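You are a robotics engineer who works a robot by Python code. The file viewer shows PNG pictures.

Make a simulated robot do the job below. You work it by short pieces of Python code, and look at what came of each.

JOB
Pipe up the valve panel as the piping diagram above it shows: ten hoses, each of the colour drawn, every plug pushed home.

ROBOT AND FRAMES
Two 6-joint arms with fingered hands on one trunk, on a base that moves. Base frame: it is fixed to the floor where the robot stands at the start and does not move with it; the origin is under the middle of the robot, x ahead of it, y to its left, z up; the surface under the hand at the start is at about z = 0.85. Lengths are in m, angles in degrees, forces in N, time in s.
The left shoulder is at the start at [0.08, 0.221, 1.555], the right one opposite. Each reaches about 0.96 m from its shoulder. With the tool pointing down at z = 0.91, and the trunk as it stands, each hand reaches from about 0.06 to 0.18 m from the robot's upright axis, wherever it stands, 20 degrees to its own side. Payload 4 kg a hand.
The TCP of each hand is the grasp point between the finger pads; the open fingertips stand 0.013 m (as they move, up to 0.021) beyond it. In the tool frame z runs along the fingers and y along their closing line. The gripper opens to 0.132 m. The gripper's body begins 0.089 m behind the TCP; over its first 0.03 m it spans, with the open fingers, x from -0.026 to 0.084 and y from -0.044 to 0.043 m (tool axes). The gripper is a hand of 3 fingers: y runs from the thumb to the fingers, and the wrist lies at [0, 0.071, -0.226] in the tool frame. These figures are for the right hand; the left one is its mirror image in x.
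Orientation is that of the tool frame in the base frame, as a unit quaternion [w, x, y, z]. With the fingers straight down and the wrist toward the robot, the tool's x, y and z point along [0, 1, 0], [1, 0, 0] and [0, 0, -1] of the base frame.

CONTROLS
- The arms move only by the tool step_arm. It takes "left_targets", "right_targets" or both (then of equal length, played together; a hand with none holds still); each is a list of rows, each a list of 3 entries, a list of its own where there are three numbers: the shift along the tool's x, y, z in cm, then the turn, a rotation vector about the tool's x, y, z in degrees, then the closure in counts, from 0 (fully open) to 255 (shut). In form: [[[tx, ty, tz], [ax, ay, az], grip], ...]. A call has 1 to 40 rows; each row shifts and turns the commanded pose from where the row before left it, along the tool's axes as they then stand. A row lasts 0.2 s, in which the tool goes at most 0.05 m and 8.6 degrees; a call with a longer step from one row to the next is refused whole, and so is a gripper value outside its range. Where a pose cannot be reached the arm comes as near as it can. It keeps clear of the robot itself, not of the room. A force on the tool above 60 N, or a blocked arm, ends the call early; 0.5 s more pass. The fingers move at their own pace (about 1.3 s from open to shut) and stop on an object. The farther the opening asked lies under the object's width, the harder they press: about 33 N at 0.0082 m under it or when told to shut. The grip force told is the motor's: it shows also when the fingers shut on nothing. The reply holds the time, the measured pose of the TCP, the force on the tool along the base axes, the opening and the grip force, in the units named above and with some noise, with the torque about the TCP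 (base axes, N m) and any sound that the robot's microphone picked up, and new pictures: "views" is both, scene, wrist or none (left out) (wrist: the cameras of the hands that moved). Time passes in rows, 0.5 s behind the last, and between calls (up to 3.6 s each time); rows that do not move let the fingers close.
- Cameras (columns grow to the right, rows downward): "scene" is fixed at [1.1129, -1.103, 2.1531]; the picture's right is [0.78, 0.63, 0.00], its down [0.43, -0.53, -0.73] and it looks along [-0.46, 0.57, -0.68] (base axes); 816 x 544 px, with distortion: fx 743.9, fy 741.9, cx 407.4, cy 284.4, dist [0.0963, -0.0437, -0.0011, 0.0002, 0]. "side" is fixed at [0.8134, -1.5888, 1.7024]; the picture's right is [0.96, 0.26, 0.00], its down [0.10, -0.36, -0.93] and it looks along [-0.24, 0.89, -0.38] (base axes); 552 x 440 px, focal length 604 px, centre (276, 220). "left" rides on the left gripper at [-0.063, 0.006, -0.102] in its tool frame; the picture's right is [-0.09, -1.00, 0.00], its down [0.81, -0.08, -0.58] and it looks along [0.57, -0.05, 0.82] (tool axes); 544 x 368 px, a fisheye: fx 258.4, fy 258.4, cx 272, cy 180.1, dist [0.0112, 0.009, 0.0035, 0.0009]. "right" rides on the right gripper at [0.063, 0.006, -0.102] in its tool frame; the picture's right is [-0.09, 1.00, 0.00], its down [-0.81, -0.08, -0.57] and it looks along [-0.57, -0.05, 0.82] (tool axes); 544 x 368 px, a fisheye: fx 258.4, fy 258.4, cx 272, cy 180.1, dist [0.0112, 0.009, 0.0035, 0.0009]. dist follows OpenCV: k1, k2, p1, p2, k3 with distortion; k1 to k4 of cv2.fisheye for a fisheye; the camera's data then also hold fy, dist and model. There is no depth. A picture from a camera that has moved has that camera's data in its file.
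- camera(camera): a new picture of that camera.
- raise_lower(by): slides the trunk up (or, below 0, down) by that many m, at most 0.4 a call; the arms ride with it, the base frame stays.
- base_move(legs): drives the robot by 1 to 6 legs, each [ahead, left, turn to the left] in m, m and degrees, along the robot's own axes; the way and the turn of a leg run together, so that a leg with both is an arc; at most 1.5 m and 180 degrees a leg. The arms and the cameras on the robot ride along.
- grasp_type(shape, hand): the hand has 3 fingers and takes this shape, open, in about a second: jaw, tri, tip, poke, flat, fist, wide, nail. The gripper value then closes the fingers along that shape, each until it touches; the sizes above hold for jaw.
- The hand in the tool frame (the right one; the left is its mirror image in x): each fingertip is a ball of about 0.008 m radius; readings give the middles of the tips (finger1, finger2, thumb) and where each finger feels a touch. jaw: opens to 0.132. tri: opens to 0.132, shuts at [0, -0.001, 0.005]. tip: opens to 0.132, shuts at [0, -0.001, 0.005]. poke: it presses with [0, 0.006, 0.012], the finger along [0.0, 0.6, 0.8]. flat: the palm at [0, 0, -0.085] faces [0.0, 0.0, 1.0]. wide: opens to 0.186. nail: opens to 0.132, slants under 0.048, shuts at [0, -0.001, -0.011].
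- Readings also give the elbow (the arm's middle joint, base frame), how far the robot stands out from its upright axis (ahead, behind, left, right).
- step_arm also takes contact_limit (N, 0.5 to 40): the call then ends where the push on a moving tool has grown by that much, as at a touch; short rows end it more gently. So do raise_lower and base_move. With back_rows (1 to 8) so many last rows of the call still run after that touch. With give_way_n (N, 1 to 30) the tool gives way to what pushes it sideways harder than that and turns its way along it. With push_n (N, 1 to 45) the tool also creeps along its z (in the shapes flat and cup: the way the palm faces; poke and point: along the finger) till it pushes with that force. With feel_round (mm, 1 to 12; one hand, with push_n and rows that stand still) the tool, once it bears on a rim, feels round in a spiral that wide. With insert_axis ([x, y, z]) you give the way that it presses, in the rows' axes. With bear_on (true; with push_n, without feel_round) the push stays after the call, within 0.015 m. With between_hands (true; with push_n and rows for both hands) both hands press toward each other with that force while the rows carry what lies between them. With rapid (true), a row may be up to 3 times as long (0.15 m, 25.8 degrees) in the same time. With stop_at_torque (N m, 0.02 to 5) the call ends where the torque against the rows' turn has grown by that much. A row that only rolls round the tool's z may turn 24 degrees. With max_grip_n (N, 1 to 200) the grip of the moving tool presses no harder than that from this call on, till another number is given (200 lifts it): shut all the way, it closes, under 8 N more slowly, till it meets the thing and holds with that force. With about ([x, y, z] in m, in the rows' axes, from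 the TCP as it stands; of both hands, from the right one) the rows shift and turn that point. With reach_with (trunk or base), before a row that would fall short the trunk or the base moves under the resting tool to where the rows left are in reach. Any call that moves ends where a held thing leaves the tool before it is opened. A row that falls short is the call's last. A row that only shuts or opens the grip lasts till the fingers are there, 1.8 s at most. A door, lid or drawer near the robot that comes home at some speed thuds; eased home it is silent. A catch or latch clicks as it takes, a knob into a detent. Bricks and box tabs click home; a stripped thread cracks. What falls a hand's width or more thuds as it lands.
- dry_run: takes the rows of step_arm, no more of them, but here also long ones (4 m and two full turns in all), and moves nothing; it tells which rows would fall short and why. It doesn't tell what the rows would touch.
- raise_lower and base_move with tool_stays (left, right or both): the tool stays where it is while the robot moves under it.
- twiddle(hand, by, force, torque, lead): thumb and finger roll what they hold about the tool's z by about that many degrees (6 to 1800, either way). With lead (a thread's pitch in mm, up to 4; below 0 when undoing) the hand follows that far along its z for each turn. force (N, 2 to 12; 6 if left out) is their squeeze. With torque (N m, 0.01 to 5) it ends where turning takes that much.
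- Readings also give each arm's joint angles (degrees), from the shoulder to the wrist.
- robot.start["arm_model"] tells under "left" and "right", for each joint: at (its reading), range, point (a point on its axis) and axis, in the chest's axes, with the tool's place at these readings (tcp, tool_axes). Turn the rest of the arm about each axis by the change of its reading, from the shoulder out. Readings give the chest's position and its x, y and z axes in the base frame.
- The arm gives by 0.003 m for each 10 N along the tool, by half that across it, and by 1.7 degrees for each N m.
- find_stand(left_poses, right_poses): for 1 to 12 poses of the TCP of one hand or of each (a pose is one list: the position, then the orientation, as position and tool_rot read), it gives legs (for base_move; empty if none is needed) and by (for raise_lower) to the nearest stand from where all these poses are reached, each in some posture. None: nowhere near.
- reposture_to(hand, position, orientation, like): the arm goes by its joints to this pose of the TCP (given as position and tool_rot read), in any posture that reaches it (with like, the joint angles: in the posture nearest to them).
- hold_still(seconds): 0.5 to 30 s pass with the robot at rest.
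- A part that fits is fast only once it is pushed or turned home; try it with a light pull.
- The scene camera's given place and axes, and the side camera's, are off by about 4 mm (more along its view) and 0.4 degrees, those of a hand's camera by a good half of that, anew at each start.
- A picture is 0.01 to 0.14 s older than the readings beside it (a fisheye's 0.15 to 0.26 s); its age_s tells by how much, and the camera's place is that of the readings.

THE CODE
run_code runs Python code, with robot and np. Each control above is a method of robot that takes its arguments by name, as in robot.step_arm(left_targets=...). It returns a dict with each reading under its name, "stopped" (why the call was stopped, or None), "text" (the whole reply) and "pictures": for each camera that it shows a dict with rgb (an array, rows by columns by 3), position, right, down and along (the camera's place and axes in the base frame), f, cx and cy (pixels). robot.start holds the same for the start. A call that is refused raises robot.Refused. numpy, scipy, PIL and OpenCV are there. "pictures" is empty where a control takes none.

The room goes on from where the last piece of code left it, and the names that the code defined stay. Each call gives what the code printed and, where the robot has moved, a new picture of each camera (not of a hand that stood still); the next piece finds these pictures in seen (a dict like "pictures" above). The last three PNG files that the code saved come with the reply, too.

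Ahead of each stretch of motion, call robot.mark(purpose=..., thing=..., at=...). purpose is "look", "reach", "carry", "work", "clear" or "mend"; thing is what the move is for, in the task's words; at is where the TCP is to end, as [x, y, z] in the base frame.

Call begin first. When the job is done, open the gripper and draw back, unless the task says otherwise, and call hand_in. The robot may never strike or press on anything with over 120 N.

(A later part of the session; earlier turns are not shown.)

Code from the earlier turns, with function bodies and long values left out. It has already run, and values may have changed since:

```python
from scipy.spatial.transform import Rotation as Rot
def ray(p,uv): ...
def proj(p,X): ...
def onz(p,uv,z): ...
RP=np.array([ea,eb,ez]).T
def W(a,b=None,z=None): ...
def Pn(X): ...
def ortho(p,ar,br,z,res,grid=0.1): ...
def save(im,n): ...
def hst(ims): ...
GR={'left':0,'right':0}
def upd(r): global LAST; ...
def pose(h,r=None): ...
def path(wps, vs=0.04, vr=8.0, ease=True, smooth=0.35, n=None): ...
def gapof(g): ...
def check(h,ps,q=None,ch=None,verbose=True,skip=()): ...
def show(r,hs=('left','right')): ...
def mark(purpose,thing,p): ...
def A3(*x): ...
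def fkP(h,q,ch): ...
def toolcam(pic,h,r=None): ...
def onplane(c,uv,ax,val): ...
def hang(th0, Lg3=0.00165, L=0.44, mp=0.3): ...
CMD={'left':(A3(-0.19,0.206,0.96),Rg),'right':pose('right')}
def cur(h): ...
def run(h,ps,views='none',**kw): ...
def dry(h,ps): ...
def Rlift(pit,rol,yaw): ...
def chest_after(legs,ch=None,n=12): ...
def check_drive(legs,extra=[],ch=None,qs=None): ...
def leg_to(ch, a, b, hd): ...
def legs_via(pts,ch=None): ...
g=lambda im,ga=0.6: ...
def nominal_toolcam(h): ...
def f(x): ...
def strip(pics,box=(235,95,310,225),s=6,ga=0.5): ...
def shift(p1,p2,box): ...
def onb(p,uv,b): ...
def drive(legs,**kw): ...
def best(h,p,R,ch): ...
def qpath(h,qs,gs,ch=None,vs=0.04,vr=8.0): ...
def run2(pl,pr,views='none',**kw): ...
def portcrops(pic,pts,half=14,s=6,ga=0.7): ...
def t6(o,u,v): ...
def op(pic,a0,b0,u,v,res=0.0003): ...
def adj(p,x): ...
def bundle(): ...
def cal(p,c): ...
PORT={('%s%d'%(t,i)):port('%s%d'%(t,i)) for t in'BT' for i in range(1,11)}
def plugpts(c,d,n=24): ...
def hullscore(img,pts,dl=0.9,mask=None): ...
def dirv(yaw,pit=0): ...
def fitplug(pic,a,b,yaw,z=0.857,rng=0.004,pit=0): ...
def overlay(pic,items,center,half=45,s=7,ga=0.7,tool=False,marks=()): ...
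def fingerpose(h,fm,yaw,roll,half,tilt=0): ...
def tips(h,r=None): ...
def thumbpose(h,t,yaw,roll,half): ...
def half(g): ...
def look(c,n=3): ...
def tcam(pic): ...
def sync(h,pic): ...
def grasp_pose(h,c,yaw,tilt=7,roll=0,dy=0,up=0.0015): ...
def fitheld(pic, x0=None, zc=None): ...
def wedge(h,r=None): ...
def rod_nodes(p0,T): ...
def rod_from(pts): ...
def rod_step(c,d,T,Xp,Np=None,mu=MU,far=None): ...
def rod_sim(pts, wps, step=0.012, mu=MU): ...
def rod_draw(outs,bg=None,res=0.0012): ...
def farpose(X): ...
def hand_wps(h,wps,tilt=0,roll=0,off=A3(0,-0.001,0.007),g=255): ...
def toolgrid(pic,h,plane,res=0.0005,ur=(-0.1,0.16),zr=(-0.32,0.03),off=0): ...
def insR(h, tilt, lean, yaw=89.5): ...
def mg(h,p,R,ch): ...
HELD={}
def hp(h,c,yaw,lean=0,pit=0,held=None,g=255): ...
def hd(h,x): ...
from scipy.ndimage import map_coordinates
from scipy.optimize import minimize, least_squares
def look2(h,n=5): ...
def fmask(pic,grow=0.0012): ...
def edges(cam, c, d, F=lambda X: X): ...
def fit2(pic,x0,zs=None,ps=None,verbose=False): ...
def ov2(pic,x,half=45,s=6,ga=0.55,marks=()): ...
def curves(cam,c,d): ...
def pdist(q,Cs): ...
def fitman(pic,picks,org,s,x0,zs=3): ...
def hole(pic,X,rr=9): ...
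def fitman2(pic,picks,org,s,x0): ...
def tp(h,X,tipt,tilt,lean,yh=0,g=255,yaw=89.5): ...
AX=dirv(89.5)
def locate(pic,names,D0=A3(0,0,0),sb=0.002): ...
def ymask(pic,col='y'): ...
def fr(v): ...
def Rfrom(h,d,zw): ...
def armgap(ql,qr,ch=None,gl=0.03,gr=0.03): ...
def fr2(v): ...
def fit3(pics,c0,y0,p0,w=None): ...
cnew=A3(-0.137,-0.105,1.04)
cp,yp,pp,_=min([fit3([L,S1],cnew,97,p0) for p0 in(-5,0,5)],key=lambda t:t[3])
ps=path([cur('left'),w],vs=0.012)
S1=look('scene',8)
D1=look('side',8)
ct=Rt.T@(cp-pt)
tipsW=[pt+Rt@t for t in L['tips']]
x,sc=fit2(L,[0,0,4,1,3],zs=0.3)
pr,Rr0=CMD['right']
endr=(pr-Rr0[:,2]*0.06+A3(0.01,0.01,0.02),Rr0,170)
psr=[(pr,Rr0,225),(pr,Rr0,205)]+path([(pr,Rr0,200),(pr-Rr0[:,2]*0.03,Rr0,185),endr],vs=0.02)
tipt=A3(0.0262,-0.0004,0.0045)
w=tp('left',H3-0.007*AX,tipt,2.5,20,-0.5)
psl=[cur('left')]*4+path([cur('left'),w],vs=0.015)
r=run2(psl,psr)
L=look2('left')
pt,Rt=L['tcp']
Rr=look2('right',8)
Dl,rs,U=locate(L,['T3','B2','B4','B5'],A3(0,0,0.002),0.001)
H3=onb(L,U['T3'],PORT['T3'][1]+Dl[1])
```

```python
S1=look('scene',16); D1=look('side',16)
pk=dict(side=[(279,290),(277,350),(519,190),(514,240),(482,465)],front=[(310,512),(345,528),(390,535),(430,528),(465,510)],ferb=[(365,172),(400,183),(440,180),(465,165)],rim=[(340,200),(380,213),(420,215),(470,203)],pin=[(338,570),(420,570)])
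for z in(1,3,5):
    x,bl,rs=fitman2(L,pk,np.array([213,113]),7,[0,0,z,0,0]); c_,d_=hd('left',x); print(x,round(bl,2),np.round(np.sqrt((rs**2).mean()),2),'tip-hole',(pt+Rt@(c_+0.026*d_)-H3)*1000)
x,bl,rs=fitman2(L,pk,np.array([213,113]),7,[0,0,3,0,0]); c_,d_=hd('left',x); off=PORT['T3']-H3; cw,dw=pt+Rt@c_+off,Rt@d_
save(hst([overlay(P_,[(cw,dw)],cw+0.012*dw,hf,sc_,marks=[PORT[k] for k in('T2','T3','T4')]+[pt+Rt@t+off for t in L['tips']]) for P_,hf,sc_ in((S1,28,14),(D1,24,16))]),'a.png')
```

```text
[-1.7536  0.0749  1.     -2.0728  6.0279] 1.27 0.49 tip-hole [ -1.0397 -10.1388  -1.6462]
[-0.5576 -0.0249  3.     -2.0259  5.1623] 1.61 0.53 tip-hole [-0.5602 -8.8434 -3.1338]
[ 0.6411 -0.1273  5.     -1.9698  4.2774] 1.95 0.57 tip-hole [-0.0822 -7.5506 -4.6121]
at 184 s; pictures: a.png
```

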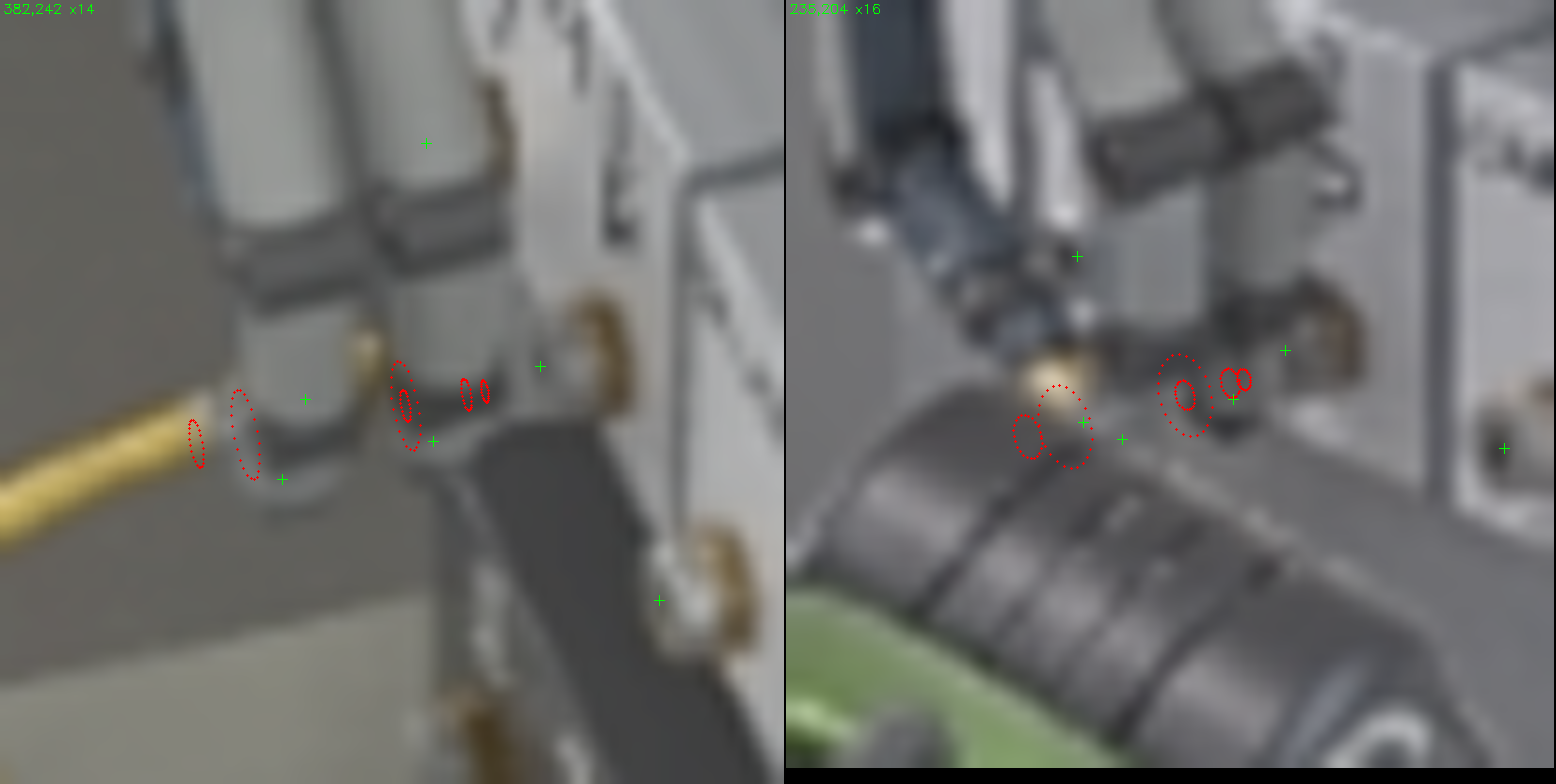

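```python
print(pt,pose('left')[0])
def moved(pic,v):
    # camera turned by v[3:] (rad, panel axes) about itself and shifted by v[:3]
    q=dict(pic); Rw=RP@Rot.from_rotvec(v[3:]).as_matrix()@RP.T; q['position']=pic['position']+RP@v[:3]
    for k in('right','down','along'): q[k]=Rw@pic[k]
    o=Pn(pic['position']); Rp=Rot.from_rotvec(v[3:]).as_matrix(); q['tcp']=(o+v[:3]+Rp@(pic['tcp'][0]-o),Rp@pic['tcp'][1]); return q
def pnp(pic,names=None,verbose=True,PT=None):
    PT=PT or PORT; v=np.zeros(6); cur_=pic; g_=pic['rgb'].astype(float).mean(2); U={}
    for it in range(3):
        U={}
        for k in(names or PT):
            X=PT[k]; uv=proj(cur_,W(X)); D=np.linalg.norm(W(X)-cur_['position'])
            if not(14<uv[0]<530 and 14<uv[1]<350) or D>0.36: continue
            u,ar=hole(cur_,X); cs=abs(ray(cur_,uv)@RP[:,1]); ex=np.pi*(cur_['f']*0.0029/D)**2*cs
            r0=cur_['f']*0.003/D; th=np.linspace(0,6.28,12,endpoint=False); ring=proj(cur_,W(X+0.0055*np.c_[np.cos(th),0*th,np.sin(th)]))+u-uv
            rg=map_coordinates(g_,[ring[:,1],ring[:,0]],order=1); cv_=map_coordinates(g_,[[u[1]],[u[0]]],order=1)[0]
            if np.isfinite(u).all() and 0.45<ar/ex<1.6 and np.percentile(rg,15)>cv_*1.35+4 and np.linalg.norm(u-uv)<(7 if it==0 else 2.5): U[k]=u
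        f=lambda v:np.r_[np.concatenate([(proj(moved(pic,v),W(PT[k]))-U[k])/0.3 for k in U]),v[:3]/0.003,v[3:]/0.004]
        o=least_squares(f,v,x_scale=[.001]*3+[.003]*3,loss='soft_l1'); v=o.x; cur_=moved(pic,v)
    if verbose: print('pnp',np.round(v[:3]*1000,1),np.round(np.degrees(v[3:]),2),'sd',np.round(np.sqrt(np.diag(np.linalg.inv(o.jac.T@o.jac)))[:3]*1000,1),{k:tuple(float(t) for t in np.round(e*0.3,1)) for k,e in zip(U,o.fun[:-6].reshape(-1,2))})
    cur_['U']=U; cur_['v']=v; return cur_
Lp=pnp(L); pp_,Rp_=Lp['tcp']; print(pp_)
for z in(1,3,5):
    x,bl,rs=fitman2(L,pk,np.array([213,113]),7,[0,0,z,0,0]); c_,d_=hd('left',x); print(z,'tip-hole',(pp_+Rp_@(c_+0.026*d_)-onb(Lp,Lp['U']['T3'],PORT['T3'][1]))*1000)
```

```text
[-0.1476 -0.0739  1.0805] [-0.1461 -0.0736  1.0787]
pnp [ 2.6 -1.9 -4.5] [-0.1   0.25  0.61] sd [0.5 0.5 0.4] {'B1': (0.3, -0.1), 'B2': (0.5, 0.1), 'B3': (0.6, 0.1), 'B4': (0.2, -0.0), 'B5': (0.2, -0.0), 'B7': (-0.3, 0.1), 'T1': (-0.4, -0.5), 'T3': (-0.3, 0.0), 'T6': (-1.1, 0.1)}
[-0.1461 -0.0756  1.0757]
1 tip-hole [ -1.091  -10.6375  -1.154 ]
3 tip-hole [-0.6318 -9.3397 -2.6459]
5 tip-hole [-0.1739 -8.0447 -4.1286]
at 184 s; pictures: none, as the robot has not moved
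```

```python
p1=pt+A3(0.0005,0.001,0.0006); Rt=L['tcp'][1]
mark('work','yellow hose, push plug into BAR 1 P',pt+AX*0.022)
ps=[(p1+AX*s,Rt,255) for s in np.r_[0,0.002,np.arange(0.004,0.0165,0.00125)]]
r=run('left',ps,contact_limit=3,max_grip_n=14); show(r,['left']); print(r['left_fingertips'],wedge('left'))
L=look2('left'); pt,Rt=L['tcp']; Lp=pnp(L); print(pt,Lp['tcp'][0])
save(ov2(L,x,55,8),'a.png')
```

```text
left p [-0.1455 -0.0645  1.0806] F [-0.5081 -2.3499  0.3   ] M [0.0445 0.0049 0.    ] gap 0.0101 gf 13.8 q [  -8.9   18.3   91.   -21.3 -108.6  -88.6]
t 186.2 chest [-0.0063 -0.6362  1.584 ] {'stopped': "stopped in row 10 (left hand): the force on the tool changed by as much as was asked; the commanded pose now lies on the row's line, as far along as the tool got", 'left_touch': [[-0.0123, 0.0069, 0.0051], [0.0113, 0.0073, 0.0047], [0.0, -0.0062, 0.0044]], "left joints allow a turn about the tool's z of": [80.0, -10.0], 'stopped in row 10 (left hand)': "the force on the tool changed by as much as was asked; the commanded pose now lies on the row's line, as far along as the tool got"}
[[-0.0116, 0.0129, 0.005], [0.0129, 0.0121, 0.0055], [0.0, -0.0134, 0.003]] [(1, np.float64(-0.7)), (-9, np.float64(-1.6)), (11, np.float64(0.0))]
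pnp [-0.  -0.4 -0.9] [0.03 0.08 0.1 ] sd [0.9 0.6 0.5] {'B1': (0.2, -0.0), 'B2': (0.4, 0.0), 'B3': (0.3, 0.1), 'B4': (0.3, 0.1), 'B5': (0.1, 0.0), 'T1': (-1.5, -0.4), 'T5': (-0.7, 0.1), 'T6': (-0.5, 0.1)}
[-0.1459 -0.0652  1.0805] [-0.1462 -0.0655  1.0796]
at 186 s; pictures: scene, left, side, a.png
```

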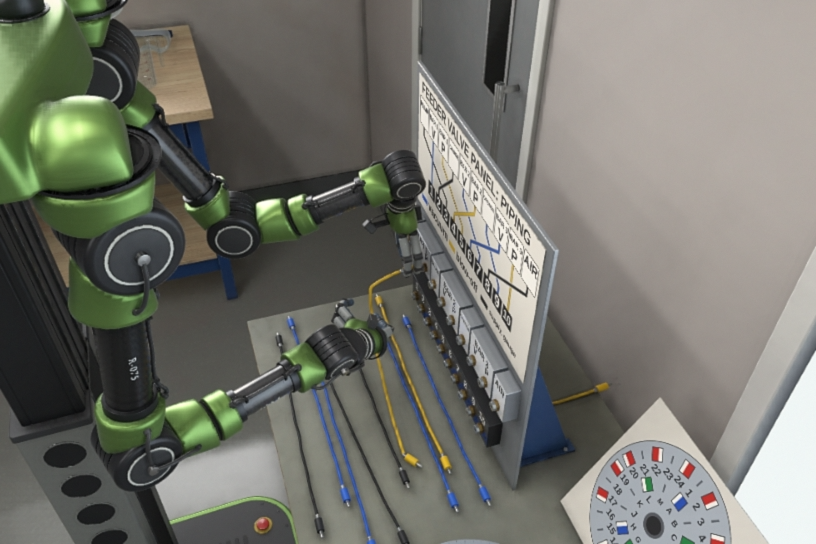

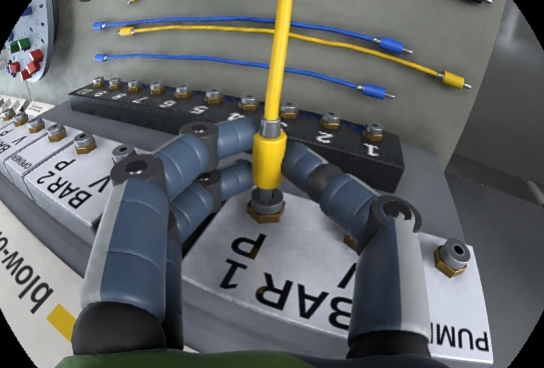

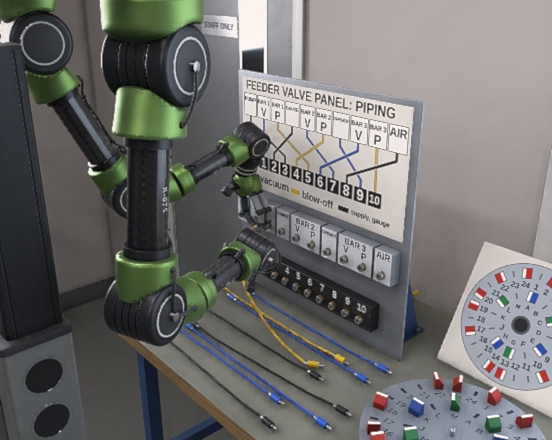

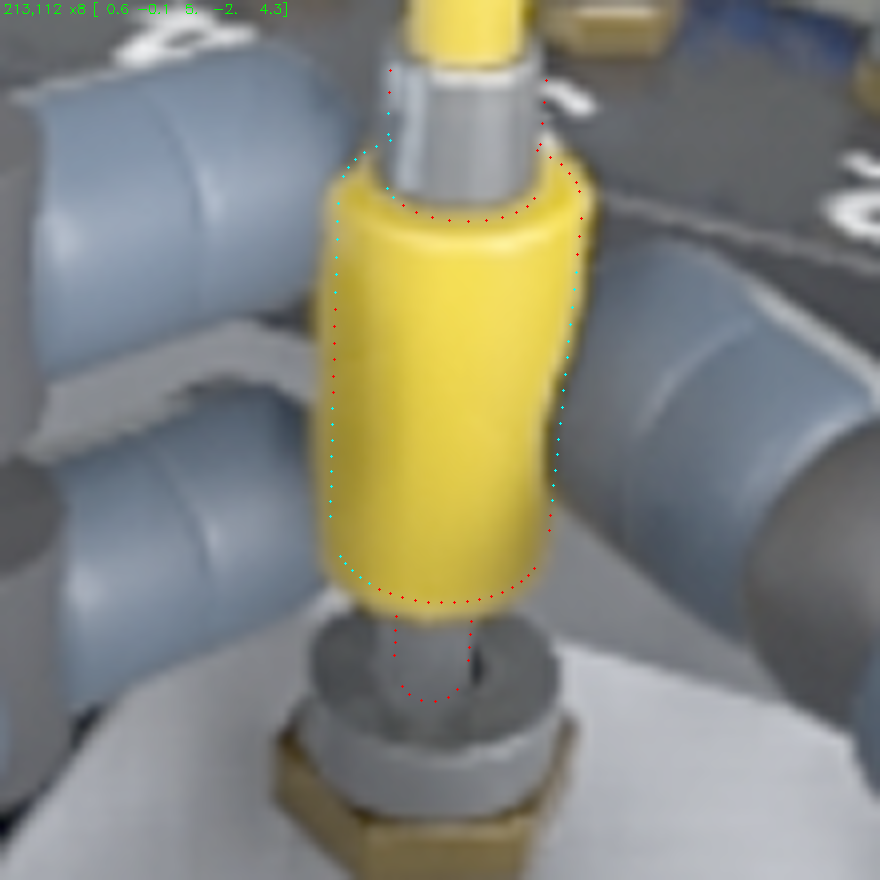

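```python
p0,R0=CMD['left']; dn=R0[:,2]-AX*(R0[:,2]@AX); p1=p0+dn*0.0016-R0[:,1]*0.0006-AX*0.0005
ps=[(p1,R0,255)]*2+[(p1+AX*s,R0,255) for s in np.arange(0.0015,0.0091,0.0015)]
r=run('left',ps,contact_limit=12,max_grip_n=22); show(r,['left']); print(r['left_fingertips'],wedge('left'))
L=look2('left'); pt,Rt=L['tcp']; Lp=pnp(L); print(pt,Lp['tcp'][0])
save(ov2(L,x,55,8),'a.png')
```

```text
left p [-0.1457 -0.058   1.0784] F [ 1.0442 -4.2047 -2.4   ] M [-0.0559 -0.0241 -0.01  ] gap 0.0102 gf 22.4 q [  -8.8   19.3   89.   -21.2 -107.8  -88.4]
t 188.3 chest [-0.0064 -0.6363  1.584 ] {'stopped': None, 'left_touch': [[-0.0117, 0.0083, 0.0046], [0.0115, 0.0065, 0.0049], [0.0006, -0.0071, 0.0027]], "left joints allow a turn about the tool's z of": [80.0, -10.0]}
[[-0.0116, 0.0129, 0.005], [0.0129, 0.0121, 0.0055], [-0.0002, -0.0126, 0.0025]] [(-5, np.float64(-0.1)), (-6, np.float64(-1.4)), (2, np.float64(0.8))]
pnp [ 0.5 -2.9 -2.9] [-0.01  0.02  0.04] sd [0.9 0.6 0.4] {'B1': (0.4, 0.1), 'B2': (0.7, 0.0), 'B3': (0.7, 0.1), 'T1': (-1.1, -0.5), 'T5': (-0.4, 0.0), 'T6': (-0.3, 0.1)}
[-0.1464 -0.0581  1.0795] [-0.146  -0.061   1.0766]
at 188 s; pictures: scene, left, side, a.png
```

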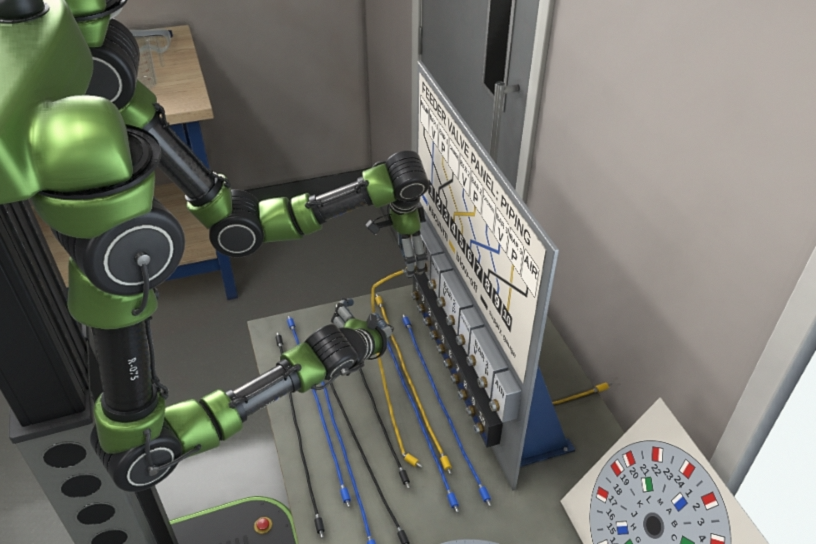

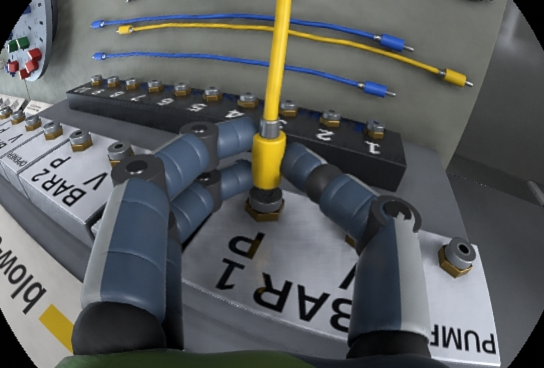

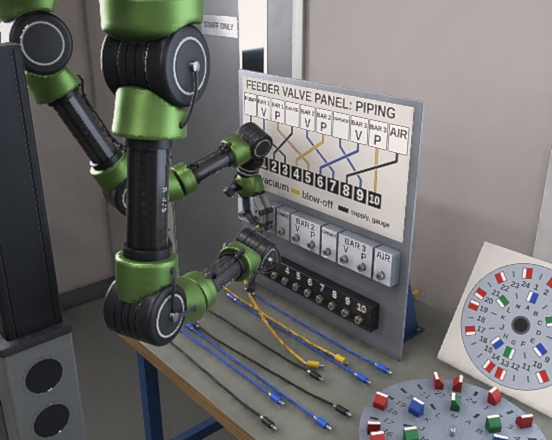

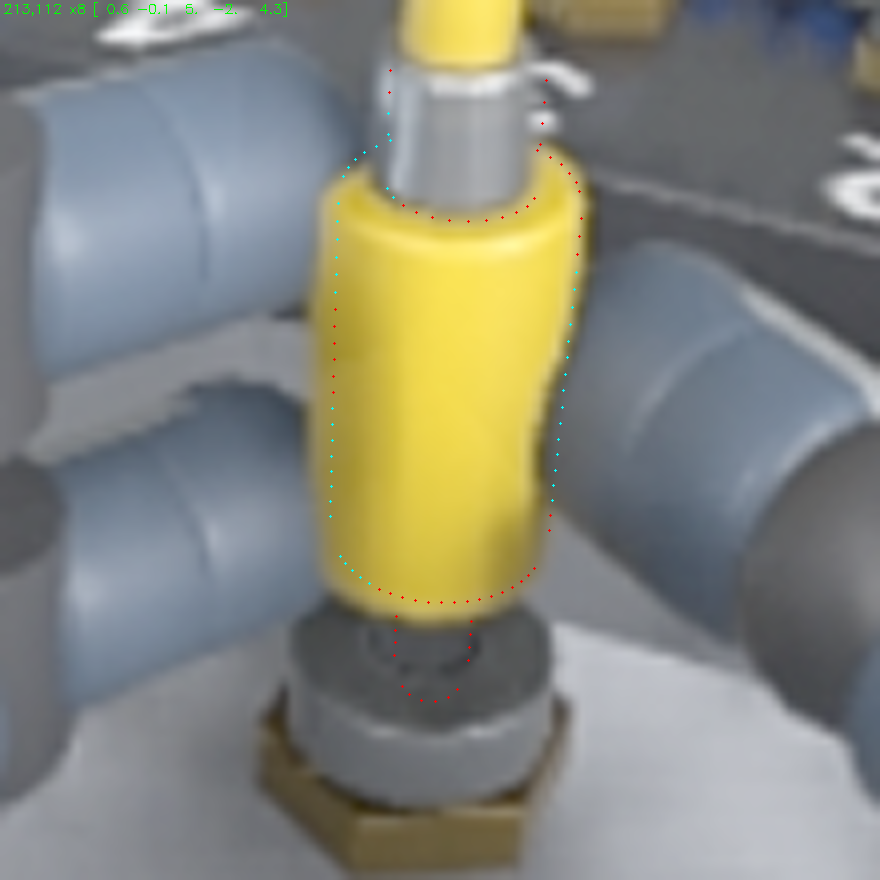

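```python
p0,R0=CMD['left']; p1=p0+A3(0.0001,0,-0.0004)
ps=[(p1+AX*s,R0,255) for s in np.arange(0.0015,0.0106,0.0015)]+[(p1+AX*0.0105,R0,255)]*2
r=run('left',ps,contact_limit=15); show(r,['left']); print(r['left_fingertips'],wedge('left')); print([l for l in r['text'].split('\n') if 'heard' in l or 'sound' in l])
L=look2('left'); pt,Rt=L['tcp']; Lp=pnp(L); print(pt,Lp['tcp'][0])
save(ov2(L,x,55,8),'a.png')
```

```text
left p [-0.1474 -0.0548  1.0762] F [ -0.1063 -17.5567  -0.2   ] M [-0.0306 -0.0078 -0.08  ] gap 0.01 gf 22.5 q [  -8.7   20.6   86.6  -21.1 -107.1  -88.4]
t 190.5 chest [-0.0063 -0.6391  1.5855] {'stopped': None, 'left_mean force': [-9.41, -14.55, 0.04], 'left_touch': [[-0.012, 0.0087, 0.0052], [0.0132, 0.0074, 0.0036], [0.0011, -0.0074, 0.003]], 'right_mean force': [0.15, 0.11, 0.34], "left joints allow a turn about the tool's z of": [80.0, -10.0]}
[[-0.0116, 0.0129, 0.005], [0.0129, 0.0105, 0.0049], [-0.0002, -0.0126, 0.0025]] [(3, np.float64(-0.4)), (-23, np.float64(0.3)), (5, np.float64(1.3))]
[]
pnp [ 0.6  0.4 -1.6] [-0.13  0.26  0.11] sd [1.1 0.5 0.4] {'B1': (0.4, -0.1), 'B2': (0.4, 0.1), 'B4': (0.2, 0.1), 'T1': (-0.4, -0.2), 'T5': (-1.6, 0.1)}
[-0.1455 -0.054   1.0765] [-0.1454 -0.0538  1.0746]
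at 191 s; pictures: scene, left, side, a.png
```

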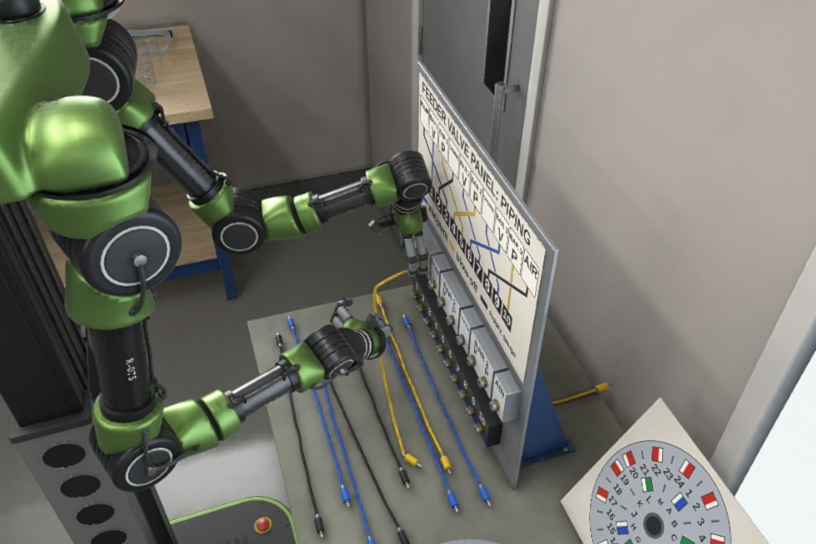

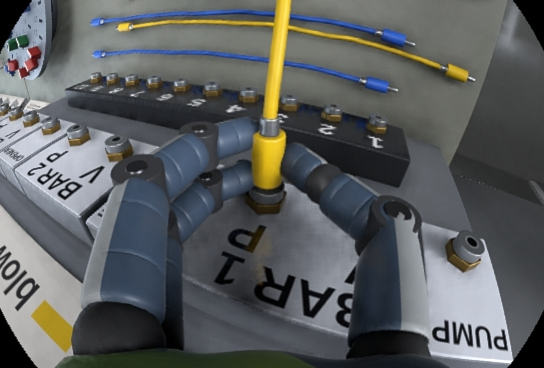

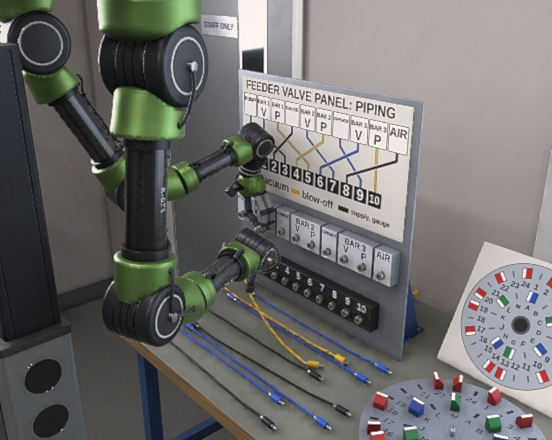

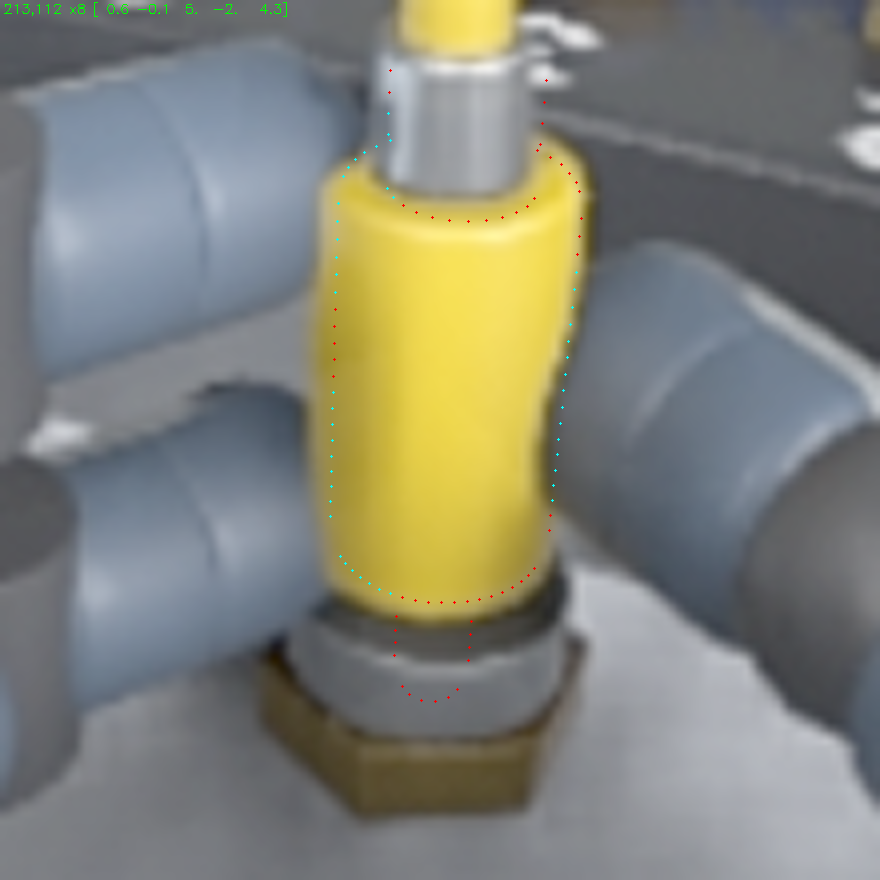

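```python
p0,R0=CMD['left']
ps=[(p0+AX*s,R0,255) for s in(0.001,0.002,0.003,0.003,0.003)]
r=run('left',ps,contact_limit=12,max_grip_n=30); show(r,['left']); print(r['left_fingertips'],wedge('left'))
L=look2('left'); pt,Rt=L['tcp']; Lp=pnp(L); print(pt,Lp['tcp'][0])
save(ov2(L,x,55,8),'a.png')
```

```text
left p [-0.1475 -0.0545  1.0759] F [ -0.7806 -21.6793  -0.9   ] M [-0.0301  0.0282 -0.08  ] gap 0.0101 gf 30.2 q [  -8.7   20.9   86.2  -21.  -107.   -88.5]
t 191.7 chest [-0.0067 -0.6413  1.5835] {'stopped': None, 'left_mean force': [-10.83, -17.58, -1.09], 'left_touch': [[-0.0122, 0.0083, 0.0054], [0.0136, 0.0083, 0.0036], [0.0, -0.0054, 0.0031]], 'right_mean force': [0.25, -0.19, 0.11], "left joints allow a turn about the tool's z of": [80.0, -10.0]}
[[-0.0116, 0.0129, 0.005], [0.0129, 0.0105, 0.0049], [-0.0002, -0.0126, 0.0025]] [(5, np.float64(-0.6)), (-31, np.float64(0.7)), (5, np.float64(0.2))]
pnp [ 0.8  0.3 -2.5] [ 0.05 -0.    0.04] sd [0.9 0.6 0.4] {'B1': (0.4, -0.0), 'B2': (0.6, 0.1), 'B3': (0.8, 0.1), 'T1': (-1.6, -0.4), 'T5': (-0.3, 0.0), 'T6': (-0.3, 0.1)}
[-0.1464 -0.0545  1.0778] [-0.1456 -0.0541  1.0754]
at 192 s; pictures: scene, side, a.png
```

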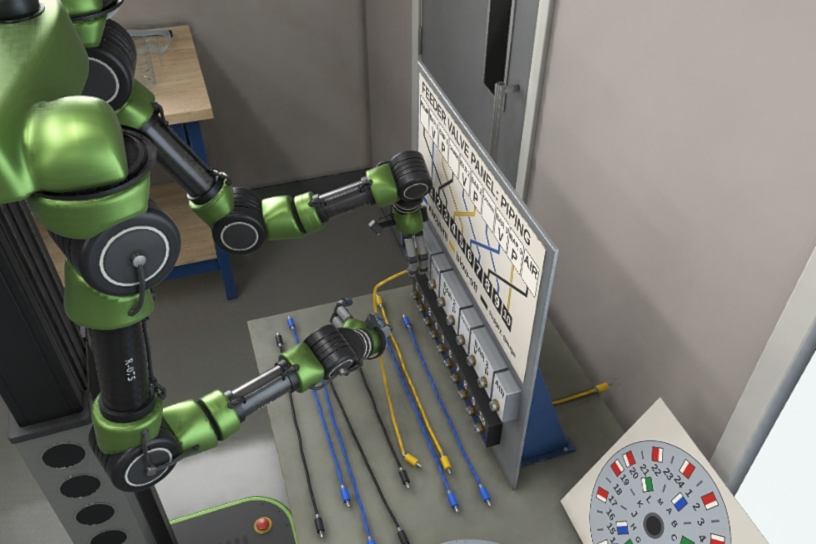

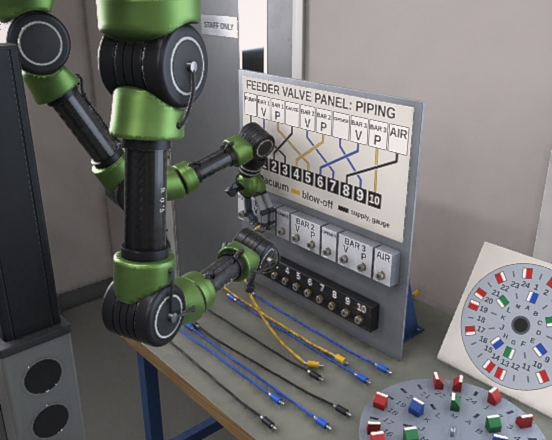

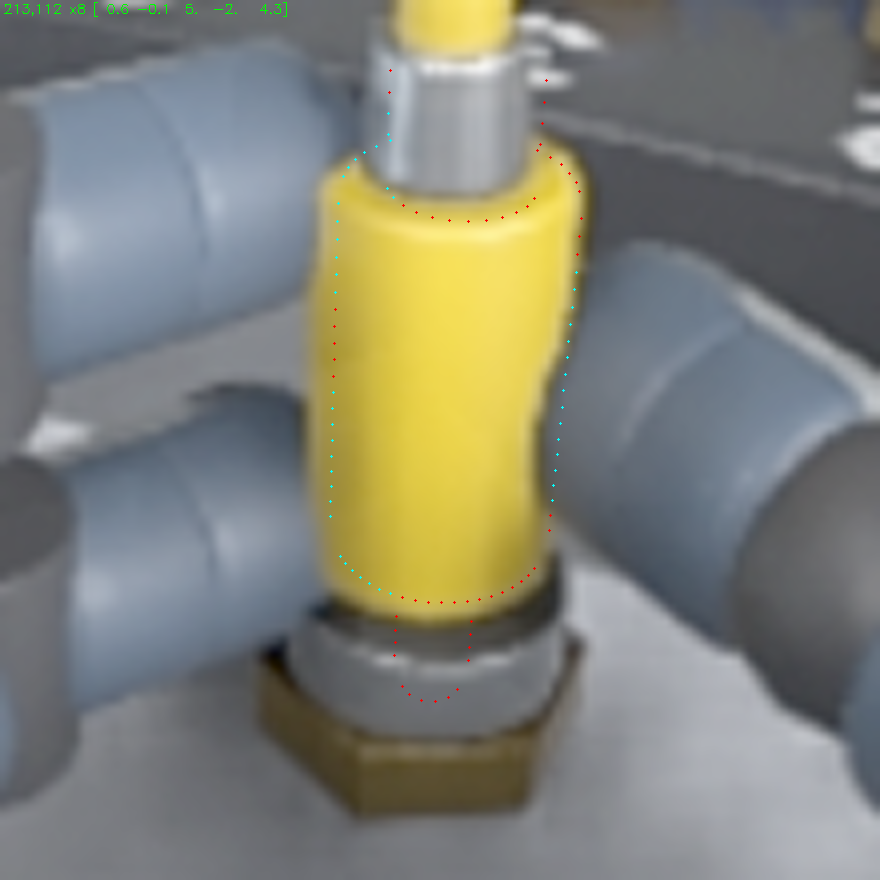

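```python
p0,R0=CMD['left']; pm=pose('left')[0]; print((p0-pm)*1000)
p1=p0-AX*((p0-pm)@AX)
ps=[(p0+(p1-p0)*0.5,R0,255),(p1,R0,255),(p1,R0,255),(p1,R0,218),(p1-AX*0.003,R0,218),(p1-AX*0.0055,R0,218),(p1-AX*0.0055,R0,218)]
r=run('left',ps,max_grip_n=12); show(r,['left']); print(r['left_fingertips'],wedge('left'))
L=look2('left'); pt,Rt=L['tcp']
save(ov2(L,x,55,8),'a.png')
```

```text
[ 2.2265 11.9631  2.5927]
left p [-0.1452 -0.0608  1.0785] F [-0.0971  0.8891 -0.3   ] M [-0.0054  0.0084 -0.02  ] gap 0.0186 gf 0.1 q [  -9.    18.8   89.8  -21.3 -107.9  -88.2]
t 193.9 chest [-0.0055 -0.6356  1.5844] {'stopped': None, "left joints allow a turn about the tool's z of": [80.0, -10.0]}
[[-0.0119, 0.0168, 0.0049], [0.012, 0.0179, 0.0056], [-0.0003, -0.0186, 0.0046]] [None, None, None]
at 194 s; pictures: scene, left, side, a.png
```

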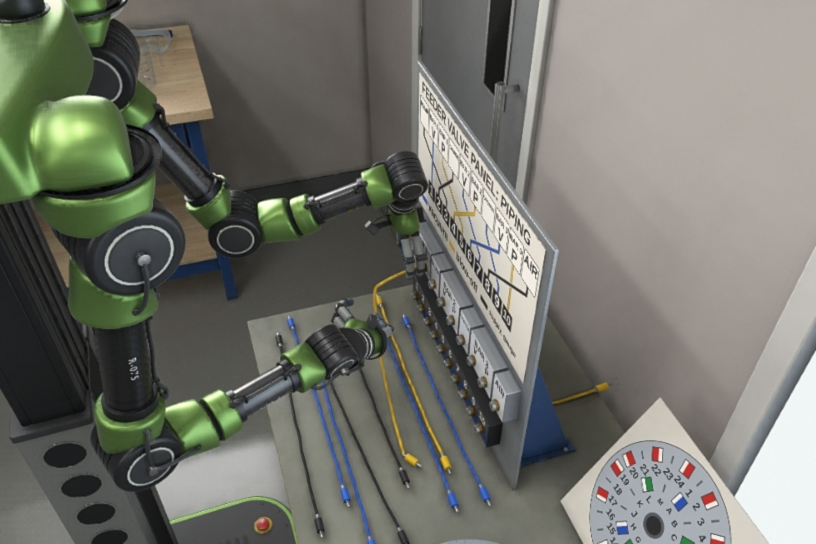

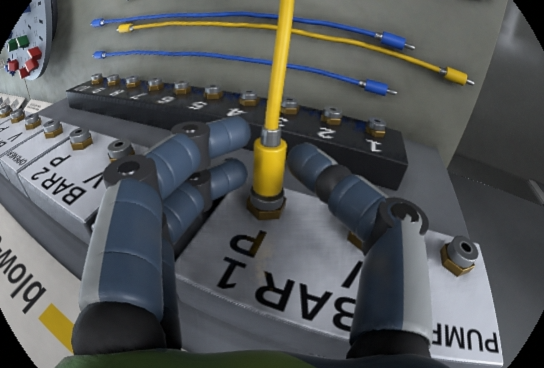

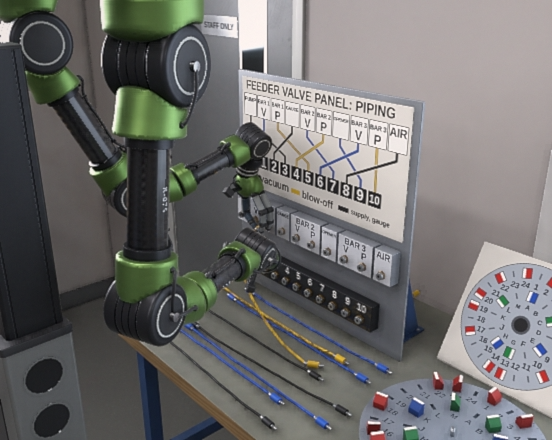

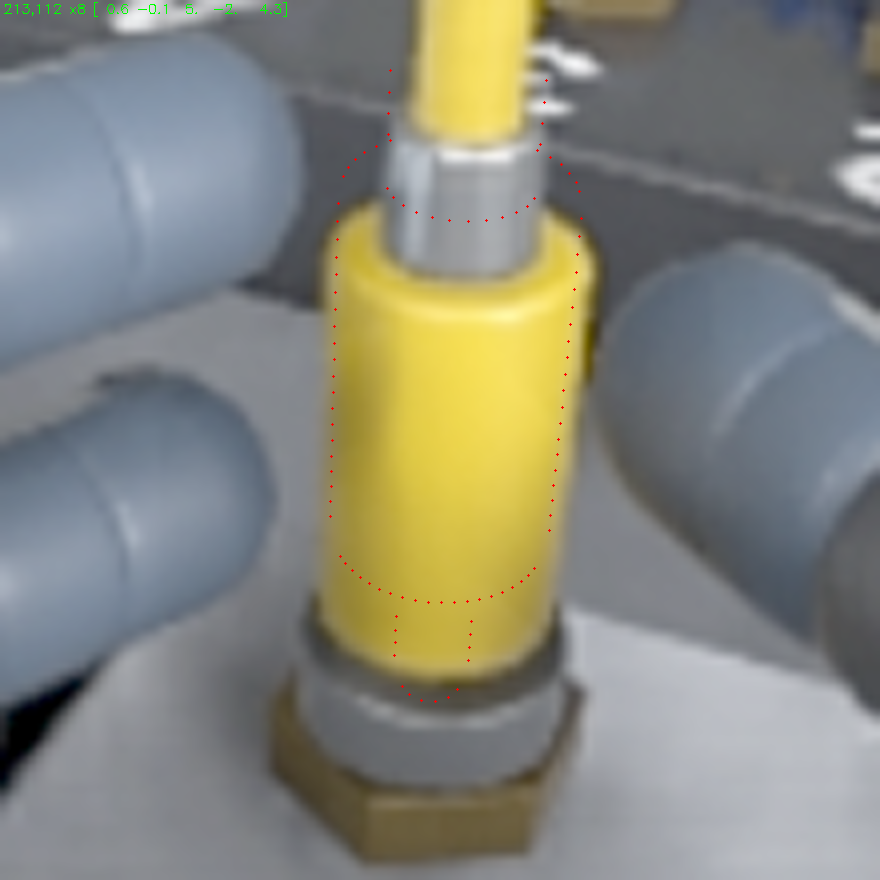

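```python
p0,R0=CMD['left']
r=upd(robot.step_arm(left_targets=[[[0,0,0],[0,0,0],255]],max_grip_n=18)); GR['left']=255; show(r,['left']); print(r['left_fingertips'],wedge('left'))
L0=look2('left',3)
ps=[(p0+AX*s,R0,255) for s in np.arange(0.002,0.0161,0.002)]
r=run('left',ps,contact_limit=18); show(r,['left']); print(r['left_fingertips'],wedge('left')); print((CMD['left'][0]-pose('left')[0])*1000)
L=look2('left'); pt,Rt=L['tcp']
save(hst([ov2(L0,x,55,7),ov2(L,x,55,7)]),'a.png')
```

```text
left p [-0.1462 -0.0611  1.0779] F [-0.551  -1.5448  0.    ] M [-0.003  -0.0138 -0.07  ] gap 0.0096 gf 17.9 q [  -9.    18.8   89.7  -21.2 -107.8  -88.3]
t 195.8 chest [-0.0056 -0.6354  1.5844] {'stopped': None, 'left_mean force': [-0.18, -0.66, 0.21], 'left_touch': [[-0.0076, 0.0069, 0.0043], [0.0117, 0.0064, 0.0054], [0.0003, -0.0068, 0.0031]], 'right_mean force': [-0.03, -0.15, -0.13], "left joints allow a turn about the tool's z of": [80.0, -10.0]}
[[-0.012, 0.011, 0.0052], [0.0125, 0.0115, 0.0048], [-0.0007, -0.0128, 0.0037]] [(-12, np.float64(4.4)), (7, np.float64(-0.8)), (-6, np.float64(1.0))]
left p [-0.1455 -0.0598  1.0775] F [ -2.0304 -11.0638   0.2   ] M [-0.0445 -0.0049 -0.1   ] gap 0.0096 gf 18.1 q [  -8.8   19.7   88.3  -21.  -107.7  -88.7]
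t 197.8 chest [-0.0066 -0.6367  1.5856] {'stopped': "stopped in row 8 (left hand): the force on the tool changed by as much as was asked; the commanded pose now lies on the row's line, as far along as the tool got", 'left_touch': [[-0.0075, 0.0069, 0.0043], [0.0111, 0.0062, 0.0047], [-0.0001, -0.0073, 0.0036]], "left joints allow a turn about the tool's z of": [80.0, -10.0], 'heard': 'snap', 'stopped in row 8 (left hand)': "the force on the tool changed by as much as was asked; the commanded pose now lies on the row's line, as far along as the tool got"}
[[-0.012, 0.011, 0.0052], [0.0125, 0.0115, 0.0048], [-0.0007, -0.0128, 0.0037]] [(-12, np.float64(4.5)), (-1, np.float64(-1.4)), (-1, np.float64(0.6))]
[0. 0. 0.]
at 198 s; pictures: scene, left, side, a.png
```

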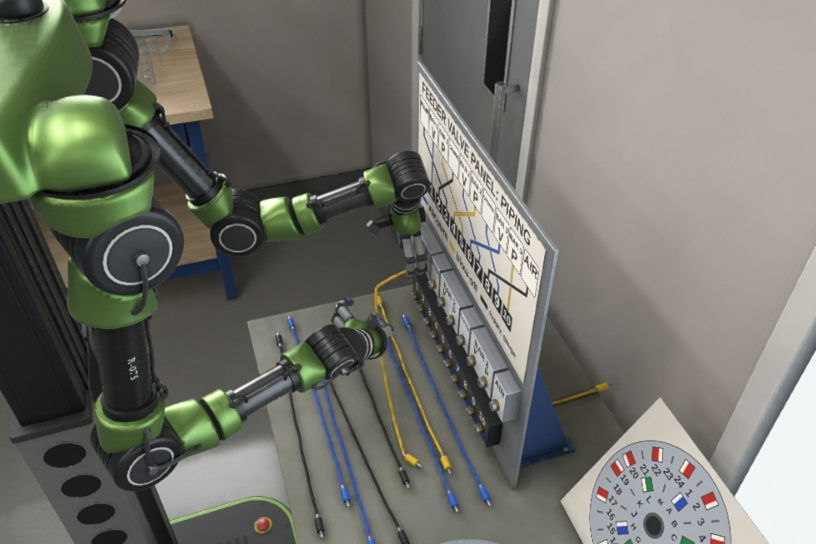

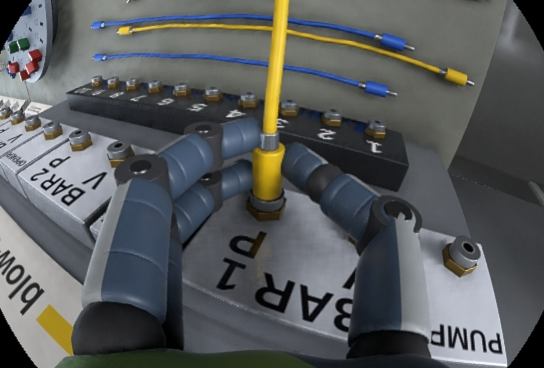

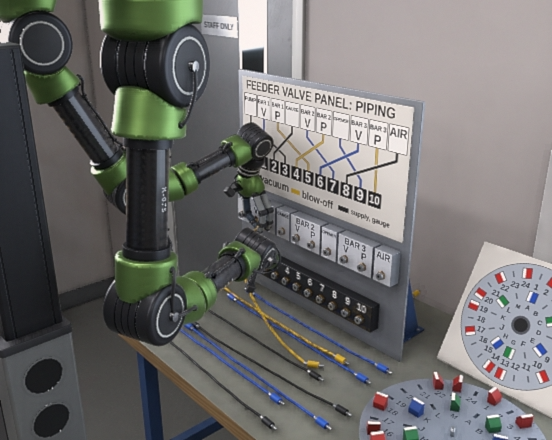

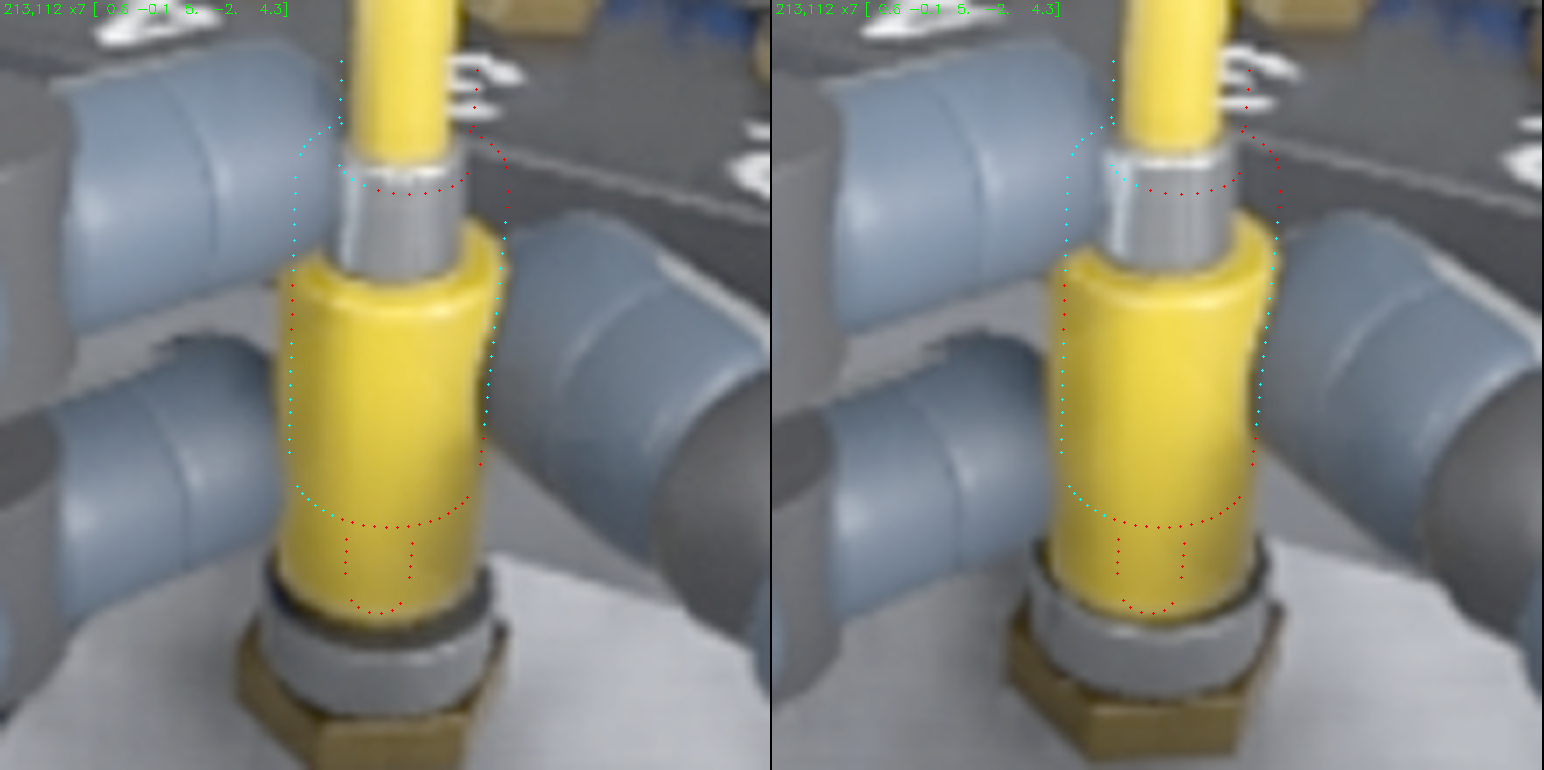

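```python
DONE=['T3']
S1=look('scene',8); D1=look('side',8)
c=Pn(onz(S1,(412.5,461.5),0.857)); print(c)
cands=[fit3([S1,D1],c,y0,0) for y0 in(20,35,50)]; print(cands); c,yw,pit,_=min(cands,key=lambda t:t[3])
save(hst([overlay(S1,[(c,dirv(yw,pit))],c,40,8),overlay(D1,[(c,dirv(yw,pit))],c,40,8)]),'a.png')
save(ortho(S1,(-0.3,0.4),(-0.35,0.0),0.856,0.0006,0.05),'b.png')
```

```text
[ 0.178  -0.1678  0.857 ]
[(array([ 0.1716, -0.1689,  0.8569]), np.float64(31.056551975375427), np.float64(1.0394886953918294), np.float64(-21.90170036833921)), (array([ 0.1717, -0.169 ,  0.8571]), np.float64(31.755055709228706), np.float64(0.22649450528703863), np.float64(-21.90119234095426)), (array([ 0.1714, -0.1684,  0.8576]), np.float64(37.20549884195559), np.float64(8.837434668301992), np.float64(-19.16516878665503))]
at 198 s; pictures: a.png, b.png
```

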